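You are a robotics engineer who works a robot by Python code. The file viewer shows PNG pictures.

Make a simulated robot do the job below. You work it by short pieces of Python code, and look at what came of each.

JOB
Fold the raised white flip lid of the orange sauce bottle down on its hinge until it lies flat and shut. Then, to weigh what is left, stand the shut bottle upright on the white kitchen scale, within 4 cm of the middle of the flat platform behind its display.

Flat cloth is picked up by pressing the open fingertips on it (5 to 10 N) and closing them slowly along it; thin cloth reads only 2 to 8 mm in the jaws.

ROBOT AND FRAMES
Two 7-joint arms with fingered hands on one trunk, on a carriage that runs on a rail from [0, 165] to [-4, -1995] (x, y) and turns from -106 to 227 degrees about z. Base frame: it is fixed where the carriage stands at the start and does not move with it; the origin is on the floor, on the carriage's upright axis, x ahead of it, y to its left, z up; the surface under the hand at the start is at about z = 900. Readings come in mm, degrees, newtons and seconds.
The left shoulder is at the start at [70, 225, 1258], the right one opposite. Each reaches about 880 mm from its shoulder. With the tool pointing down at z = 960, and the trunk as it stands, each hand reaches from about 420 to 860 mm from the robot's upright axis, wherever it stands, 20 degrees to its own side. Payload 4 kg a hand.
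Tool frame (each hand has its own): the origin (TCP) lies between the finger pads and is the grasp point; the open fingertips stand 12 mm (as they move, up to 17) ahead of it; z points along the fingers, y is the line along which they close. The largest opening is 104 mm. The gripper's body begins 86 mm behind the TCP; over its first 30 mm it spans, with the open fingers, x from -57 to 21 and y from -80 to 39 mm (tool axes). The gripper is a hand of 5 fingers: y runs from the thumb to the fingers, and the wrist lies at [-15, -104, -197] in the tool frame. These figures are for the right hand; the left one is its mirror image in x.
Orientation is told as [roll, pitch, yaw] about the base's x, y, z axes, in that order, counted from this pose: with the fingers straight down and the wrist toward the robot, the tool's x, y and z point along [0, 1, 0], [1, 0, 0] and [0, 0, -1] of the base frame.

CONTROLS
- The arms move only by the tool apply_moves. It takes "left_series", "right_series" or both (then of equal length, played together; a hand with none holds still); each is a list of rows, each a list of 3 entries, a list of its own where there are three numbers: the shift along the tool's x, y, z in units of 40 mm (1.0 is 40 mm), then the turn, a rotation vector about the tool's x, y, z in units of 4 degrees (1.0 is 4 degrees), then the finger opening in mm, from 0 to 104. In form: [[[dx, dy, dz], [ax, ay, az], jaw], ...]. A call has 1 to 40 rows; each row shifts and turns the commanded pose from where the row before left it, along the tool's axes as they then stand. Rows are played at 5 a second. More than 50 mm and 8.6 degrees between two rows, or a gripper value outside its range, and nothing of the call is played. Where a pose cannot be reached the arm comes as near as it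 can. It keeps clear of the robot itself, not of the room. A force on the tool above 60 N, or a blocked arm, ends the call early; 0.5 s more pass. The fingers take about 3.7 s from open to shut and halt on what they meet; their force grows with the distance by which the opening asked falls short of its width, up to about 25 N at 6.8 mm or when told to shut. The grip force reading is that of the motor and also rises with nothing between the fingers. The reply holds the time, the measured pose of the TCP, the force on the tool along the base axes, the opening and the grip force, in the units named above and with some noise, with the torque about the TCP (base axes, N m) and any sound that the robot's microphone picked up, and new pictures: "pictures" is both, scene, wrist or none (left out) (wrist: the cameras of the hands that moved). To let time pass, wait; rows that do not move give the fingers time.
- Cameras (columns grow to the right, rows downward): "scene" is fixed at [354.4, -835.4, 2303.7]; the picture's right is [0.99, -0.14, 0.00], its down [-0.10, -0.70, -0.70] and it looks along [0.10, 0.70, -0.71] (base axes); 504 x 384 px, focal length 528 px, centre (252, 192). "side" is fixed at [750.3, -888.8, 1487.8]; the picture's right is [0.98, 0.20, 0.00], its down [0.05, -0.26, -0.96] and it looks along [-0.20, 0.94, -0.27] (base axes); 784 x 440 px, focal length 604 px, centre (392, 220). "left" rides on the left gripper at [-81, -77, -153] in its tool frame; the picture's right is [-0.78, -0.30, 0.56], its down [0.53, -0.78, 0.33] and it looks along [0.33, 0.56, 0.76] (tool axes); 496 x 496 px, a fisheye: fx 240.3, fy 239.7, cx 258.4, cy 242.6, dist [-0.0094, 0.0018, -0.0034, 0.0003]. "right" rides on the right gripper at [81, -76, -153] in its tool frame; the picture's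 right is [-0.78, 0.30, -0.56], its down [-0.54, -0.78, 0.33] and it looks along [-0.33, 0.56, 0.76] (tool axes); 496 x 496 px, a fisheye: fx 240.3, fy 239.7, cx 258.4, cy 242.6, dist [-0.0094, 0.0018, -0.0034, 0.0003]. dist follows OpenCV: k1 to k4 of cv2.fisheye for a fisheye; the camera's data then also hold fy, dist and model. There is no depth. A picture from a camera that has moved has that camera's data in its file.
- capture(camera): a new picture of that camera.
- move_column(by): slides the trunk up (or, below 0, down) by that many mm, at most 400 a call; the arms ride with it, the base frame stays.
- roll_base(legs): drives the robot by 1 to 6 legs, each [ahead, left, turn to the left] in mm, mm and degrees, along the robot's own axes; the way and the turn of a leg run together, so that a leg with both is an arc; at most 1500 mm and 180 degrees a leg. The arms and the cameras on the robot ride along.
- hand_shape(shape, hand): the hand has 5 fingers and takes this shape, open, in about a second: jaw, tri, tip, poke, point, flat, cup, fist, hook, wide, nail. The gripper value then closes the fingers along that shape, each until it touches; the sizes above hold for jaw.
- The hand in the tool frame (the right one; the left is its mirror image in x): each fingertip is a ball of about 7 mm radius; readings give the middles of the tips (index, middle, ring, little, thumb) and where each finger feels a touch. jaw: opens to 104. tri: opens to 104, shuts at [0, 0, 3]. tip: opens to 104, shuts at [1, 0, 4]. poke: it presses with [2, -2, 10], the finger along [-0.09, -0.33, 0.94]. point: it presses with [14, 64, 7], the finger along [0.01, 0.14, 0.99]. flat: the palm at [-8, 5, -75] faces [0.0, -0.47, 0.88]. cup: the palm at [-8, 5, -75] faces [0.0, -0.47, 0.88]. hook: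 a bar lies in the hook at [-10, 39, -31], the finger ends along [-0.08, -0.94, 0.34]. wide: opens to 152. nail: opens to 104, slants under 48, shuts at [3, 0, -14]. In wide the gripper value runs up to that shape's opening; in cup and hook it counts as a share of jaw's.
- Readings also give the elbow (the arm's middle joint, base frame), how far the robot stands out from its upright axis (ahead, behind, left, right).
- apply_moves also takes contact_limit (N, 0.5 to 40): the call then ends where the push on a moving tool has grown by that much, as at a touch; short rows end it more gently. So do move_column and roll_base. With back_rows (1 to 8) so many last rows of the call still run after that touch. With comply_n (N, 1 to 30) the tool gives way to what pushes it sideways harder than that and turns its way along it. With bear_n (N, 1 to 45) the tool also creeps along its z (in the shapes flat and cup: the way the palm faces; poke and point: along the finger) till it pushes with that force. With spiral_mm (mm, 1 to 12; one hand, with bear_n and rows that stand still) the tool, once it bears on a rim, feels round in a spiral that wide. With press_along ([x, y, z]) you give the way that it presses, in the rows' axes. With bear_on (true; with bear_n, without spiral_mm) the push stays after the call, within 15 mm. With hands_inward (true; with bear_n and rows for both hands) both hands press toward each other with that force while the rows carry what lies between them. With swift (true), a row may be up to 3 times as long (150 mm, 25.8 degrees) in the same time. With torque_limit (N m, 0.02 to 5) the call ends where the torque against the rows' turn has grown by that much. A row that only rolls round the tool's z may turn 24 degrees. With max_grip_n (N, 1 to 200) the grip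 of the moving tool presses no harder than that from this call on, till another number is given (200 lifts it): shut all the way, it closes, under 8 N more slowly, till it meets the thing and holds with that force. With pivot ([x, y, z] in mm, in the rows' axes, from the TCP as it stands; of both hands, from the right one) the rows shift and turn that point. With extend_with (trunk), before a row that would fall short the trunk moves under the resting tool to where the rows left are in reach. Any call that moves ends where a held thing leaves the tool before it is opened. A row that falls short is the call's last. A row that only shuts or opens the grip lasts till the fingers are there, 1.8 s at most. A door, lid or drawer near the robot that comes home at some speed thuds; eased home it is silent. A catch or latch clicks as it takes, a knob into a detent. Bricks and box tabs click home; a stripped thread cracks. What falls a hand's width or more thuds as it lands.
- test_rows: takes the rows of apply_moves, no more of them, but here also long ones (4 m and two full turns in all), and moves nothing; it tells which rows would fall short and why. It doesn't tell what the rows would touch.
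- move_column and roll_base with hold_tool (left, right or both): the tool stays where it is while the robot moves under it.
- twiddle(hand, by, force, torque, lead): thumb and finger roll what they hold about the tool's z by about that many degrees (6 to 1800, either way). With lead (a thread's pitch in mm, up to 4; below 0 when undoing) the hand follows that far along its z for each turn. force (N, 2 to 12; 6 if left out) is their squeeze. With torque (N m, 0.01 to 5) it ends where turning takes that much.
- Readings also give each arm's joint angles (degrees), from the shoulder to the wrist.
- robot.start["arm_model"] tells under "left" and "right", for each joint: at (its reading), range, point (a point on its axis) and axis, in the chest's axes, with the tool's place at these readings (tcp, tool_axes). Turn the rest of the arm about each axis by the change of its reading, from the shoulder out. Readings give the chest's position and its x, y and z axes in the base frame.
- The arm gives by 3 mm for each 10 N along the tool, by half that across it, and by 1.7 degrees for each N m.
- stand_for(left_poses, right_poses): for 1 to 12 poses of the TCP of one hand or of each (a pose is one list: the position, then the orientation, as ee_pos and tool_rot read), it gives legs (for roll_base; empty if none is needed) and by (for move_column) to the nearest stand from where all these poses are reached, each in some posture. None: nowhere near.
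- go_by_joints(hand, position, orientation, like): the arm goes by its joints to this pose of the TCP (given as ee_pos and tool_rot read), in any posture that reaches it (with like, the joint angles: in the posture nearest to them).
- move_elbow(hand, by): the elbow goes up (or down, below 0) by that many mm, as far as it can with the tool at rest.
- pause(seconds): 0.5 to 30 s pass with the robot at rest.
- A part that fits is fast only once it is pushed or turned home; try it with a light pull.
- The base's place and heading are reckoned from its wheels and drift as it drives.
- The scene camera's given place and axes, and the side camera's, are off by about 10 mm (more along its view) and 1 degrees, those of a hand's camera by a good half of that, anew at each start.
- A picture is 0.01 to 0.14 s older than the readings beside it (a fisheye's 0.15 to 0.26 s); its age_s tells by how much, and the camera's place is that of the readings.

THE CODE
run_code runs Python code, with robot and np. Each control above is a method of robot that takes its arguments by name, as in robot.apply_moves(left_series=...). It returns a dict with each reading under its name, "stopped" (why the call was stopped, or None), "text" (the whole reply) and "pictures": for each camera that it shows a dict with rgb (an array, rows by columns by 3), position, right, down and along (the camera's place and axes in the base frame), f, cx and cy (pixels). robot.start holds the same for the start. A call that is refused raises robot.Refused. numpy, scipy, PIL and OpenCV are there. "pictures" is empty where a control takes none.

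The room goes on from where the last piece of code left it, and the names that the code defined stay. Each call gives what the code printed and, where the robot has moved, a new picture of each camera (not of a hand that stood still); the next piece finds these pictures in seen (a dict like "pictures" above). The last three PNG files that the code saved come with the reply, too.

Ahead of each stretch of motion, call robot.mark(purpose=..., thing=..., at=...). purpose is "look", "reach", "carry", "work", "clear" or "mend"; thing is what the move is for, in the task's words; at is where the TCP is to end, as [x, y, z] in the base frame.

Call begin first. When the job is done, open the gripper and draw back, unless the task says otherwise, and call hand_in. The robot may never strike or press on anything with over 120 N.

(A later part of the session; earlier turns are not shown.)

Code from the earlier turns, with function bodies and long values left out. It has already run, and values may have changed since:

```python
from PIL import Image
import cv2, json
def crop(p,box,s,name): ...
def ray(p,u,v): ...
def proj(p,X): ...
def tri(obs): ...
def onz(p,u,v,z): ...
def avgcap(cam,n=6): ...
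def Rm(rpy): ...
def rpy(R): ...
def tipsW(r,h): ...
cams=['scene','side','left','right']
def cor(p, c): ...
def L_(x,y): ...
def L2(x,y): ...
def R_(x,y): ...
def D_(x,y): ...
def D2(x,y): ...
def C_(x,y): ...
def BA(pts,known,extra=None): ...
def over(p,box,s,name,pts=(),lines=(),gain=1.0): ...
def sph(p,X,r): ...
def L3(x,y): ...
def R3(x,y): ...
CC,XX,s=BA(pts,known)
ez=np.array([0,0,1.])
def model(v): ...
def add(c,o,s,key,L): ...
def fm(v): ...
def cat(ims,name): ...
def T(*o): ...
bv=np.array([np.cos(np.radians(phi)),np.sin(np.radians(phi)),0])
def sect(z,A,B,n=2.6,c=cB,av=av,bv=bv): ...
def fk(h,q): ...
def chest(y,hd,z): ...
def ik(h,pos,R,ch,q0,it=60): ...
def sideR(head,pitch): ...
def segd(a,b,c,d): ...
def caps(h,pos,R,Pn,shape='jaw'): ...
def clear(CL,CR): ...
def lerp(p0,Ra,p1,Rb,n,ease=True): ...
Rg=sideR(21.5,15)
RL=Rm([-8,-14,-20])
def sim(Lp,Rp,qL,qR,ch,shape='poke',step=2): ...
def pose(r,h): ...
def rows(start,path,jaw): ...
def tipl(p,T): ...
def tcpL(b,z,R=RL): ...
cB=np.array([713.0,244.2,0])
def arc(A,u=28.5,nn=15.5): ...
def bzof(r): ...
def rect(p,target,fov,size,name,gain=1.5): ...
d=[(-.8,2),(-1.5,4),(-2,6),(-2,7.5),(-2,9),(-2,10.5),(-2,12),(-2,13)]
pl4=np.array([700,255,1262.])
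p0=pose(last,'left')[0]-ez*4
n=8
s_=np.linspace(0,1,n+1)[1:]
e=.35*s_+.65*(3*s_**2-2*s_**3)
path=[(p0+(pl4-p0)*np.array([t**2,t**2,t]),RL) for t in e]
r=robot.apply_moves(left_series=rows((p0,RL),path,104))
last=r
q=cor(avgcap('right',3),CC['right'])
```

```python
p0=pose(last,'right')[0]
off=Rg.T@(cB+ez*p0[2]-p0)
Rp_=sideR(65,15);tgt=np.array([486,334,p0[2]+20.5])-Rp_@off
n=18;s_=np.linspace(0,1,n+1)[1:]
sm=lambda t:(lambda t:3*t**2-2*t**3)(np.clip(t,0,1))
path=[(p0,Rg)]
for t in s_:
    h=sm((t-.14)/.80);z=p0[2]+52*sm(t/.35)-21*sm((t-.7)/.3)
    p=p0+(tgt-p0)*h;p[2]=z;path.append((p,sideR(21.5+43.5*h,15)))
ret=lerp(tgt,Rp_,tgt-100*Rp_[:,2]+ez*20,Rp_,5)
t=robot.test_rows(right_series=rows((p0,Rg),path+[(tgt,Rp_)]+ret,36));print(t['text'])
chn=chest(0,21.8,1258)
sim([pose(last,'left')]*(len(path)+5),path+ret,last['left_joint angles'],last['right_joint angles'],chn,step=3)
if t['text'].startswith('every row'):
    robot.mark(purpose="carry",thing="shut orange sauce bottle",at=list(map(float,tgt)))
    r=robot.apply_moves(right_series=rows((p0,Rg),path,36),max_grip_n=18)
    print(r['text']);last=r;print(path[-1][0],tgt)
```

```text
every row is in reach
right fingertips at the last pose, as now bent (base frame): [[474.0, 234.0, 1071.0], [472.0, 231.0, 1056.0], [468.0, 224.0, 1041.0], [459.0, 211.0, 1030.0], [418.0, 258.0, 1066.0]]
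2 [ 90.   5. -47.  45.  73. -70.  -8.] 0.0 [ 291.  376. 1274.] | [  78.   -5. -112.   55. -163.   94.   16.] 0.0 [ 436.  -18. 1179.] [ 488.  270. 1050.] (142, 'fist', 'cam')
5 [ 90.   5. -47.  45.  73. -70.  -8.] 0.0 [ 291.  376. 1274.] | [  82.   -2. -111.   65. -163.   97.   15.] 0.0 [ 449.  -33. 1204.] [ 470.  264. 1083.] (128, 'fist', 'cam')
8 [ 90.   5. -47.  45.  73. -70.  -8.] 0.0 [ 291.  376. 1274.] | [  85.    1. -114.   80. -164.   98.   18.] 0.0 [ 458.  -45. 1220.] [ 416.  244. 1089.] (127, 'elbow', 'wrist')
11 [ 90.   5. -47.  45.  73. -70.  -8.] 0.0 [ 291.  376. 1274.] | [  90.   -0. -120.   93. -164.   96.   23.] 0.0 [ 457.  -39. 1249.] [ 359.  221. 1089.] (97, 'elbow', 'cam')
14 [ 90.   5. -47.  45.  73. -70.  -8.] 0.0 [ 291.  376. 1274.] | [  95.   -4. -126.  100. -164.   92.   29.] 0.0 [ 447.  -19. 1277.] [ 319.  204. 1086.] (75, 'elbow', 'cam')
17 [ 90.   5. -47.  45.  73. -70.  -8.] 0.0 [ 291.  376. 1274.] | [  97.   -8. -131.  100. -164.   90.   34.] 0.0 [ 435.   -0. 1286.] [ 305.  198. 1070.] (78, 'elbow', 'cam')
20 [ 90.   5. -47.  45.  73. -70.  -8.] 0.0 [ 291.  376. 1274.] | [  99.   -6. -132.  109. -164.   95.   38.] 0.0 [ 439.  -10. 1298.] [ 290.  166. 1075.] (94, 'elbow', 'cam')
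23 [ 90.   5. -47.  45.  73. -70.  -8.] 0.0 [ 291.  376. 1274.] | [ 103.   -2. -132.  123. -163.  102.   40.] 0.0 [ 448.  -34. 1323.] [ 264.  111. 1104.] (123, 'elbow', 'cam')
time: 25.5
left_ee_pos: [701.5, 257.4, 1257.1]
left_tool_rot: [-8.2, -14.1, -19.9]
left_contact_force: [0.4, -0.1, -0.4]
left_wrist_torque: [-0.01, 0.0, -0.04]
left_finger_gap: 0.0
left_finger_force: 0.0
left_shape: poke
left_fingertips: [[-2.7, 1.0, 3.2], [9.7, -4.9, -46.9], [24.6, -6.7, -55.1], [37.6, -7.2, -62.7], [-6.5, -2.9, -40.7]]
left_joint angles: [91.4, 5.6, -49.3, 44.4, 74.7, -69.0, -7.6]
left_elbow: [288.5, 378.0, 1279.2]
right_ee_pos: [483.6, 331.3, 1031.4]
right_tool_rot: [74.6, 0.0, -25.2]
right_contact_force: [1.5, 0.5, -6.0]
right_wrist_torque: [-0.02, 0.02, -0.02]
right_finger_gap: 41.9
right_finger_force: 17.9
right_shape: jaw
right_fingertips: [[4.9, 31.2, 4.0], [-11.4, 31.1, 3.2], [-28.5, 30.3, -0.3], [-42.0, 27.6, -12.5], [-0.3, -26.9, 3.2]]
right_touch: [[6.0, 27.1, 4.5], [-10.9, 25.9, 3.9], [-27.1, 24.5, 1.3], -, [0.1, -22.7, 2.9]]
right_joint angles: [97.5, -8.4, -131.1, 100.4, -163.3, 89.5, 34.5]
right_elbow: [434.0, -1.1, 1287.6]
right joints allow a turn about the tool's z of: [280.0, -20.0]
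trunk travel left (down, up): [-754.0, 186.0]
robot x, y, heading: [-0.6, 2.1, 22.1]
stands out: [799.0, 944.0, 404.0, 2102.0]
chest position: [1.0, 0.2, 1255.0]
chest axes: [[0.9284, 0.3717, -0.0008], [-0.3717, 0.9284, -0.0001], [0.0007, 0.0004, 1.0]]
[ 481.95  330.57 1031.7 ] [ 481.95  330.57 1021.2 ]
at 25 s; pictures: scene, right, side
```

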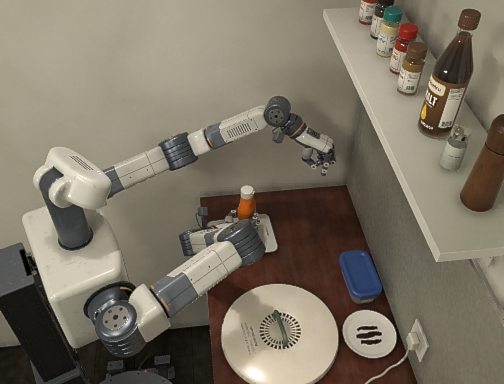

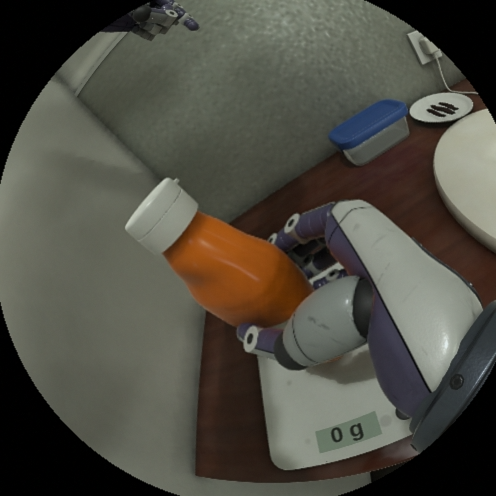

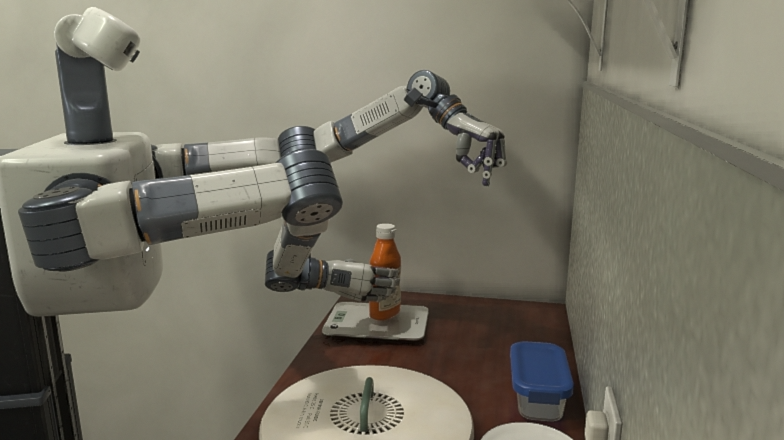

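```python
p0=pose(last,'right')[0]
path=[(p0-ez*z,Rp_) for z in(3,6,8,9.5,11,12.5,14,15.5)]
r=robot.apply_moves(right_series=rows((p0,Rp_),path,36),contact_limit=4.5)
print(r['text']);last=r
```

```text
time: 27.7
left_ee_pos: [701.0, 257.0, 1257.1]
left_tool_rot: [-8.1, -14.1, -19.9]
left_contact_force: [0.0, 0.6, -0.3]
left_wrist_torque: [-0.01, 0.01, 0.03]
left_finger_gap: 0.0
left_finger_force: 0.1
left_shape: poke
left_fingertips: [[-2.7, 1.0, 3.2], [9.7, -4.9, -46.9], [24.6, -6.7, -55.1], [37.6, -7.2, -62.7], [-6.5, -2.9, -40.7]]
left_joint angles: [91.5, 5.6, -49.2, 44.2, 74.8, -69.1, -7.6]
left_elbow: [288.5, 378.0, 1279.2]
right_ee_pos: [484.4, 331.3, 1019.4]
right_tool_rot: [74.7, -0.2, -25.2]
right_contact_force: [0.1, -0.9, -2.5]
right_wrist_torque: [-0.03, -0.05, -0.01]
right_finger_gap: 41.7
right_finger_force: 17.8
right_shape: jaw
right_fingertips: [[6.6, 31.0, 3.9], [-11.4, 31.1, 3.2], [-27.6, 29.2, 0.3], [-42.0, 27.6, -12.5], [1.6, -26.9, 2.9]]
right_touch: [[6.0, 26.0, 4.2], [-10.3, 26.1, 4.1], [-26.8, 25.0, 0.9], -, [0.9, -21.7, 3.4]]
right_joint angles: [96.8, -9.6, -132.8, 99.1, -163.3, 89.3, 35.9]
right_elbow: [430.3, 4.5, 1278.4]
right joints allow a turn about the tool's z of: [280.0, -20.0]
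trunk travel left (down, up): [-750.0, 190.0]
robot x, y, heading: [-0.6, 2.1, 22.1]
stands out: [798.0, 944.0, 404.0, 2102.0]
chest position: [1.5, 0.6, 1254.7]
chest axes: [[0.9283, 0.3717, -0.0003], [-0.3717, 0.9283, 0.0], [0.0002, 0.0001, 1.0]]
stopped in row 8 (right hand): the force on the tool changed by as much as was asked; the commanded pose now lies on the row's line, as far along as the tool got
at 28 s; pictures: scene, right, side
```

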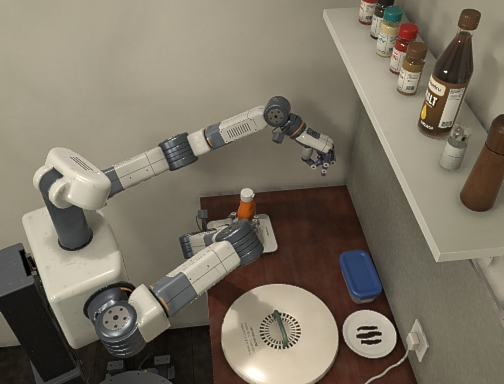

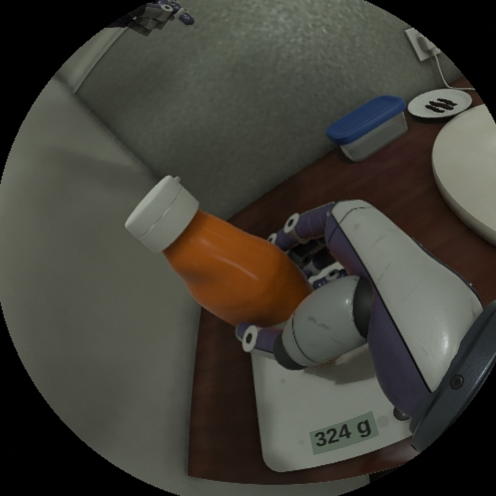

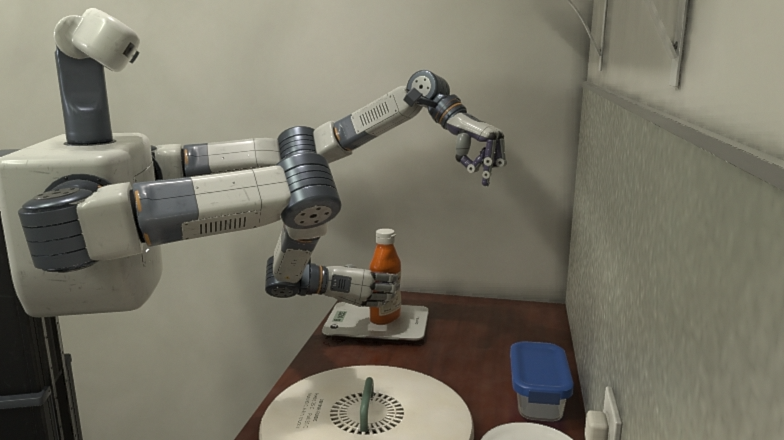

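```python
p0=pose(last,'right')[0]
zt=Rp_[:,2]
path=[(p0-ez*.5,Rp_)]*5+[(p0-zt*d+np.array([1,0,0])*x,Rp_) for d,x in[(5,0),(16,0),(32,0),(52,0),(74,3),(96,10),(116,19),(131,26),(138,30)]]
jaw=[44,50,56,62,68,74,80,86,92,98,104,104,104,104]
rr=rows((p0,Rp_),path,jaw)
t=robot.test_rows(right_series=rr);print(t['text'])
if t['text'].startswith('every row'):
    robot.mark(purpose="clear",thing="shut orange sauce bottle",at=list(map(float,path[-1][0])))
    r=robot.apply_moves(right_series=rr);print(r['text']);last=r
```

```text
every row is in reach
right fingertips at the last pose, as now bent (base frame): [[487.0, 202.0, 1060.0], [485.0, 198.0, 1044.0], [481.0, 191.0, 1030.0], [472.0, 179.0, 1018.0], [434.0, 225.0, 1056.0]]
time: 31.8
left_ee_pos: [700.7, 258.0, 1256.2]
left_tool_rot: [-8.1, -14.1, -19.9]
left_contact_force: [0.3, 0.1, -0.2]
left_wrist_torque: [-0.01, -0.02, 0.06]
left_finger_gap: 0.0
left_finger_force: 0.1
left_shape: poke
left_fingertips: [[-2.7, 1.0, 3.2], [9.7, -4.9, -46.9], [24.6, -6.7, -55.1], [37.6, -7.2, -62.7], [-6.5, -2.9, -40.7]]
left_joint angles: [91.5, 5.6, -49.2, 44.2, 74.8, -69.1, -7.6]
left_elbow: [288.5, 378.0, 1279.2]
right_ee_pos: [458.4, 210.6, 1054.0]
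right_tool_rot: [74.8, 0.0, -25.2]
right_contact_force: [0.0, -0.1, 0.7]
right_wrist_torque: [-0.01, 0.0, -0.01]
right_finger_gap: 103.0
right_finger_force: 0.2
right_shape: jaw
right_fingertips: [[6.5, 55.8, 4.0], [-11.1, 58.3, 4.5], [-28.2, 59.1, 1.0], [-42.7, 56.5, -19.7], [-0.3, -58.8, 1.4]]
right_joint angles: [107.3, -1.8, -139.4, 126.1, -163.7, 100.5, 47.4]
right_elbow: [441.2, -37.6, 1342.3]
right joints allow a turn about the tool's z of: [310.0, -10.0]
trunk travel left (down, up): [-750.0, 190.0]
robot x, y, heading: [-0.6, 2.1, 22.1]
stands out: [798.0, 944.0, 404.0, 2102.0]
chest position: [1.4, 0.6, 1254.6]
chest axes: [[0.9283, 0.3717, -0.0002], [-0.3717, 0.9283, 0.0], [0.0001, 0.0, 1.0]]
at 32 s; pictures: scene, right, side
```

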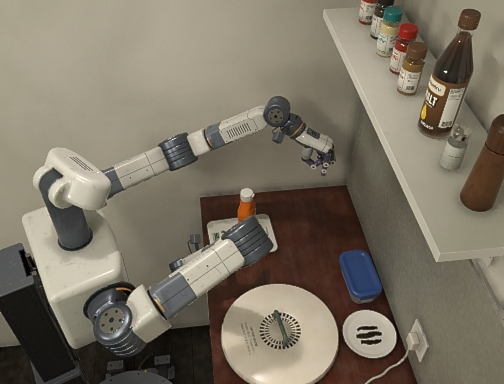

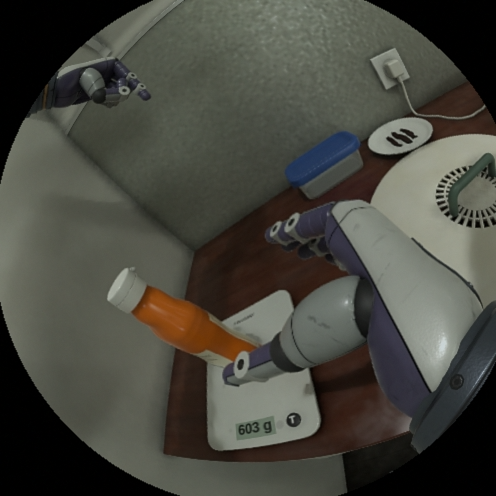

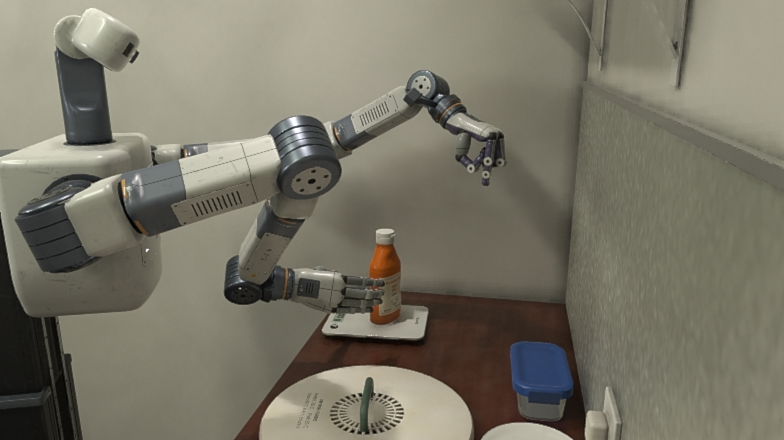

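```python
robot.mark(purpose="clear",thing="white flip lid",at=list(map(float,last['left_ee_pos'])))
last=robot.hand_shape(shape='jaw',hand='left');print(last['left_finger_gap'],last['stopped'])
P3={c:avgcap(c,3) for c in cams};Q3={c:cor(P3[c],CC[c]) for c in cams}
X,e=tri([(Q3['side'],385.7,231.5),(Q3['scene'],247,192.5),(Q3['right'],117,284.5)]);print(X,e)
c=np.array([486,334,0.]);Ls=[sect(921.5,40,40,2,c),sect(1126,20,20,2,c)]
cat([over(Q3['side'],(310,215,450,350),6,None,lines=Ls,gain=1.4),rect(Q3['right'],c+ez*1110,25,810,None,1.5)],'a.png')
over(Q3['left'],(250,300,496,496),4,'b.png',lines=Ls,gain=1.2)
```

```text
95.8 None
[ 487.74  336.07 1123.86] [array([-0.09,  0.16]), array([ 0.  , -0.06]), array([-0.08, -0.19])]
at 38 s; pictures: scene, left, side, a.png, b.png
```

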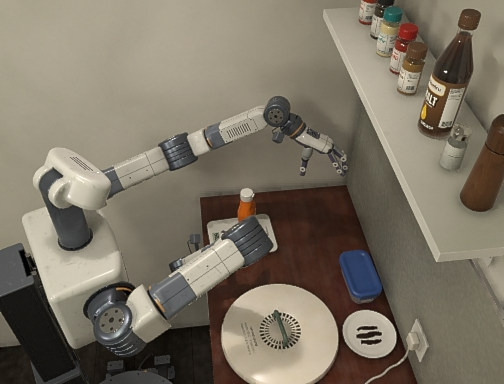

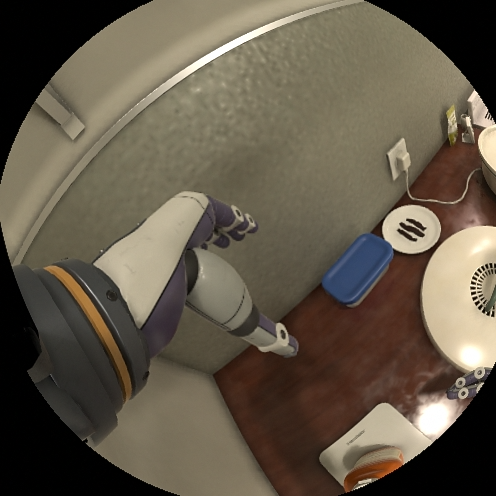

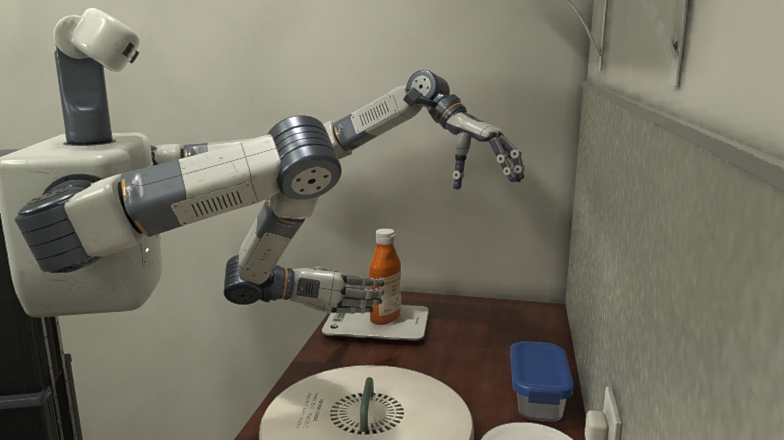

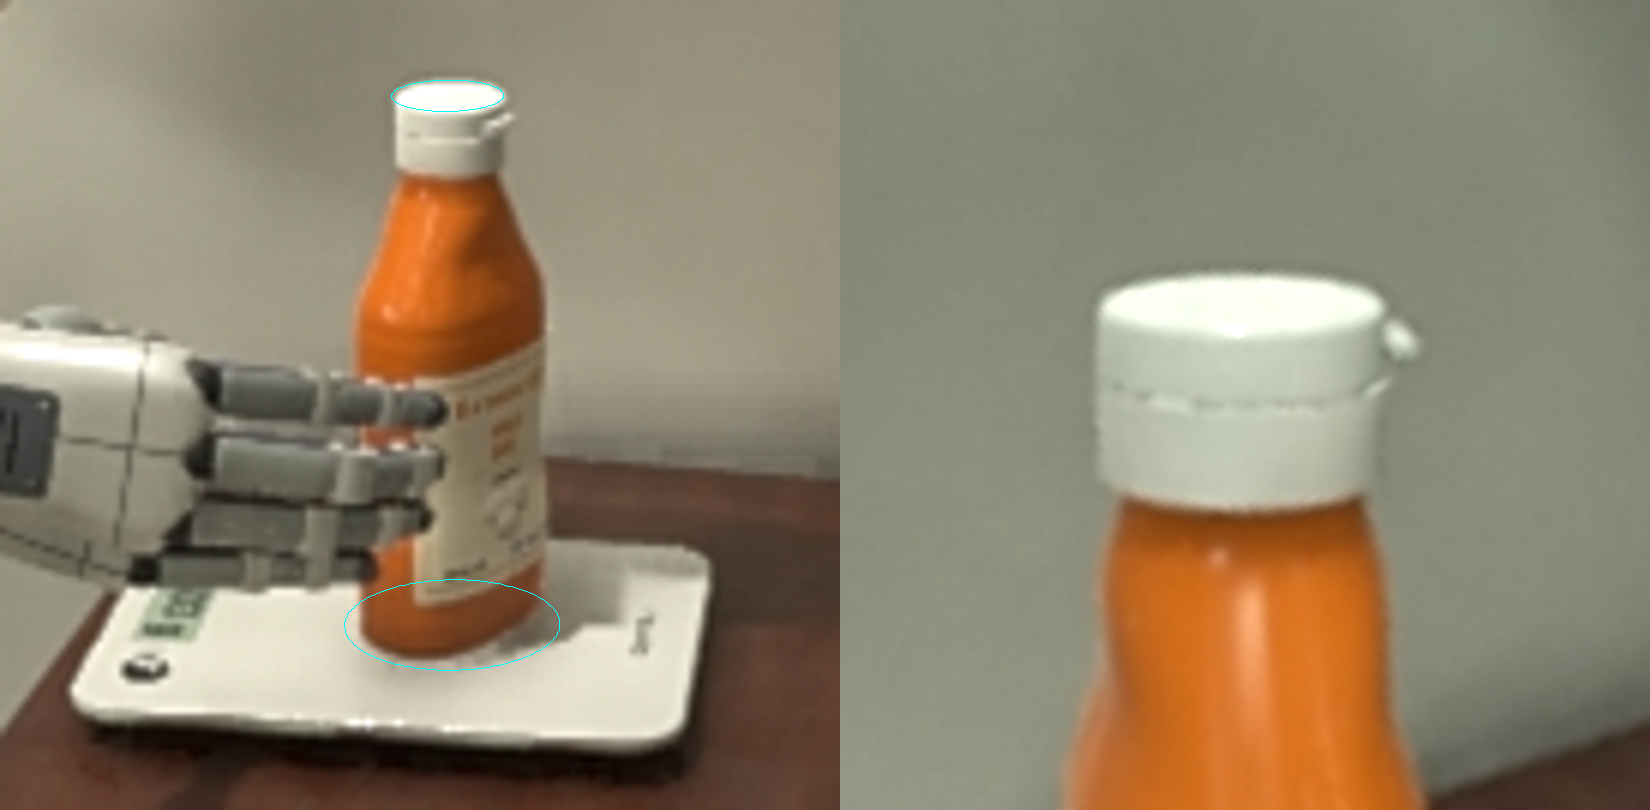

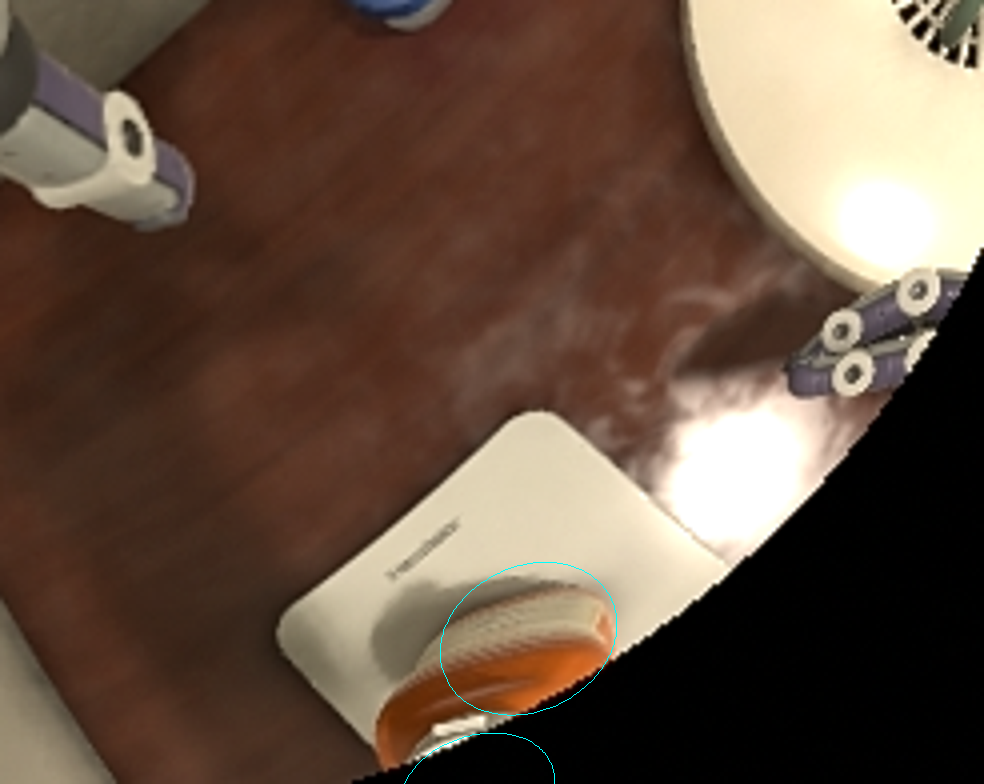

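Request:
hand_in()

```text
Handed in.
```

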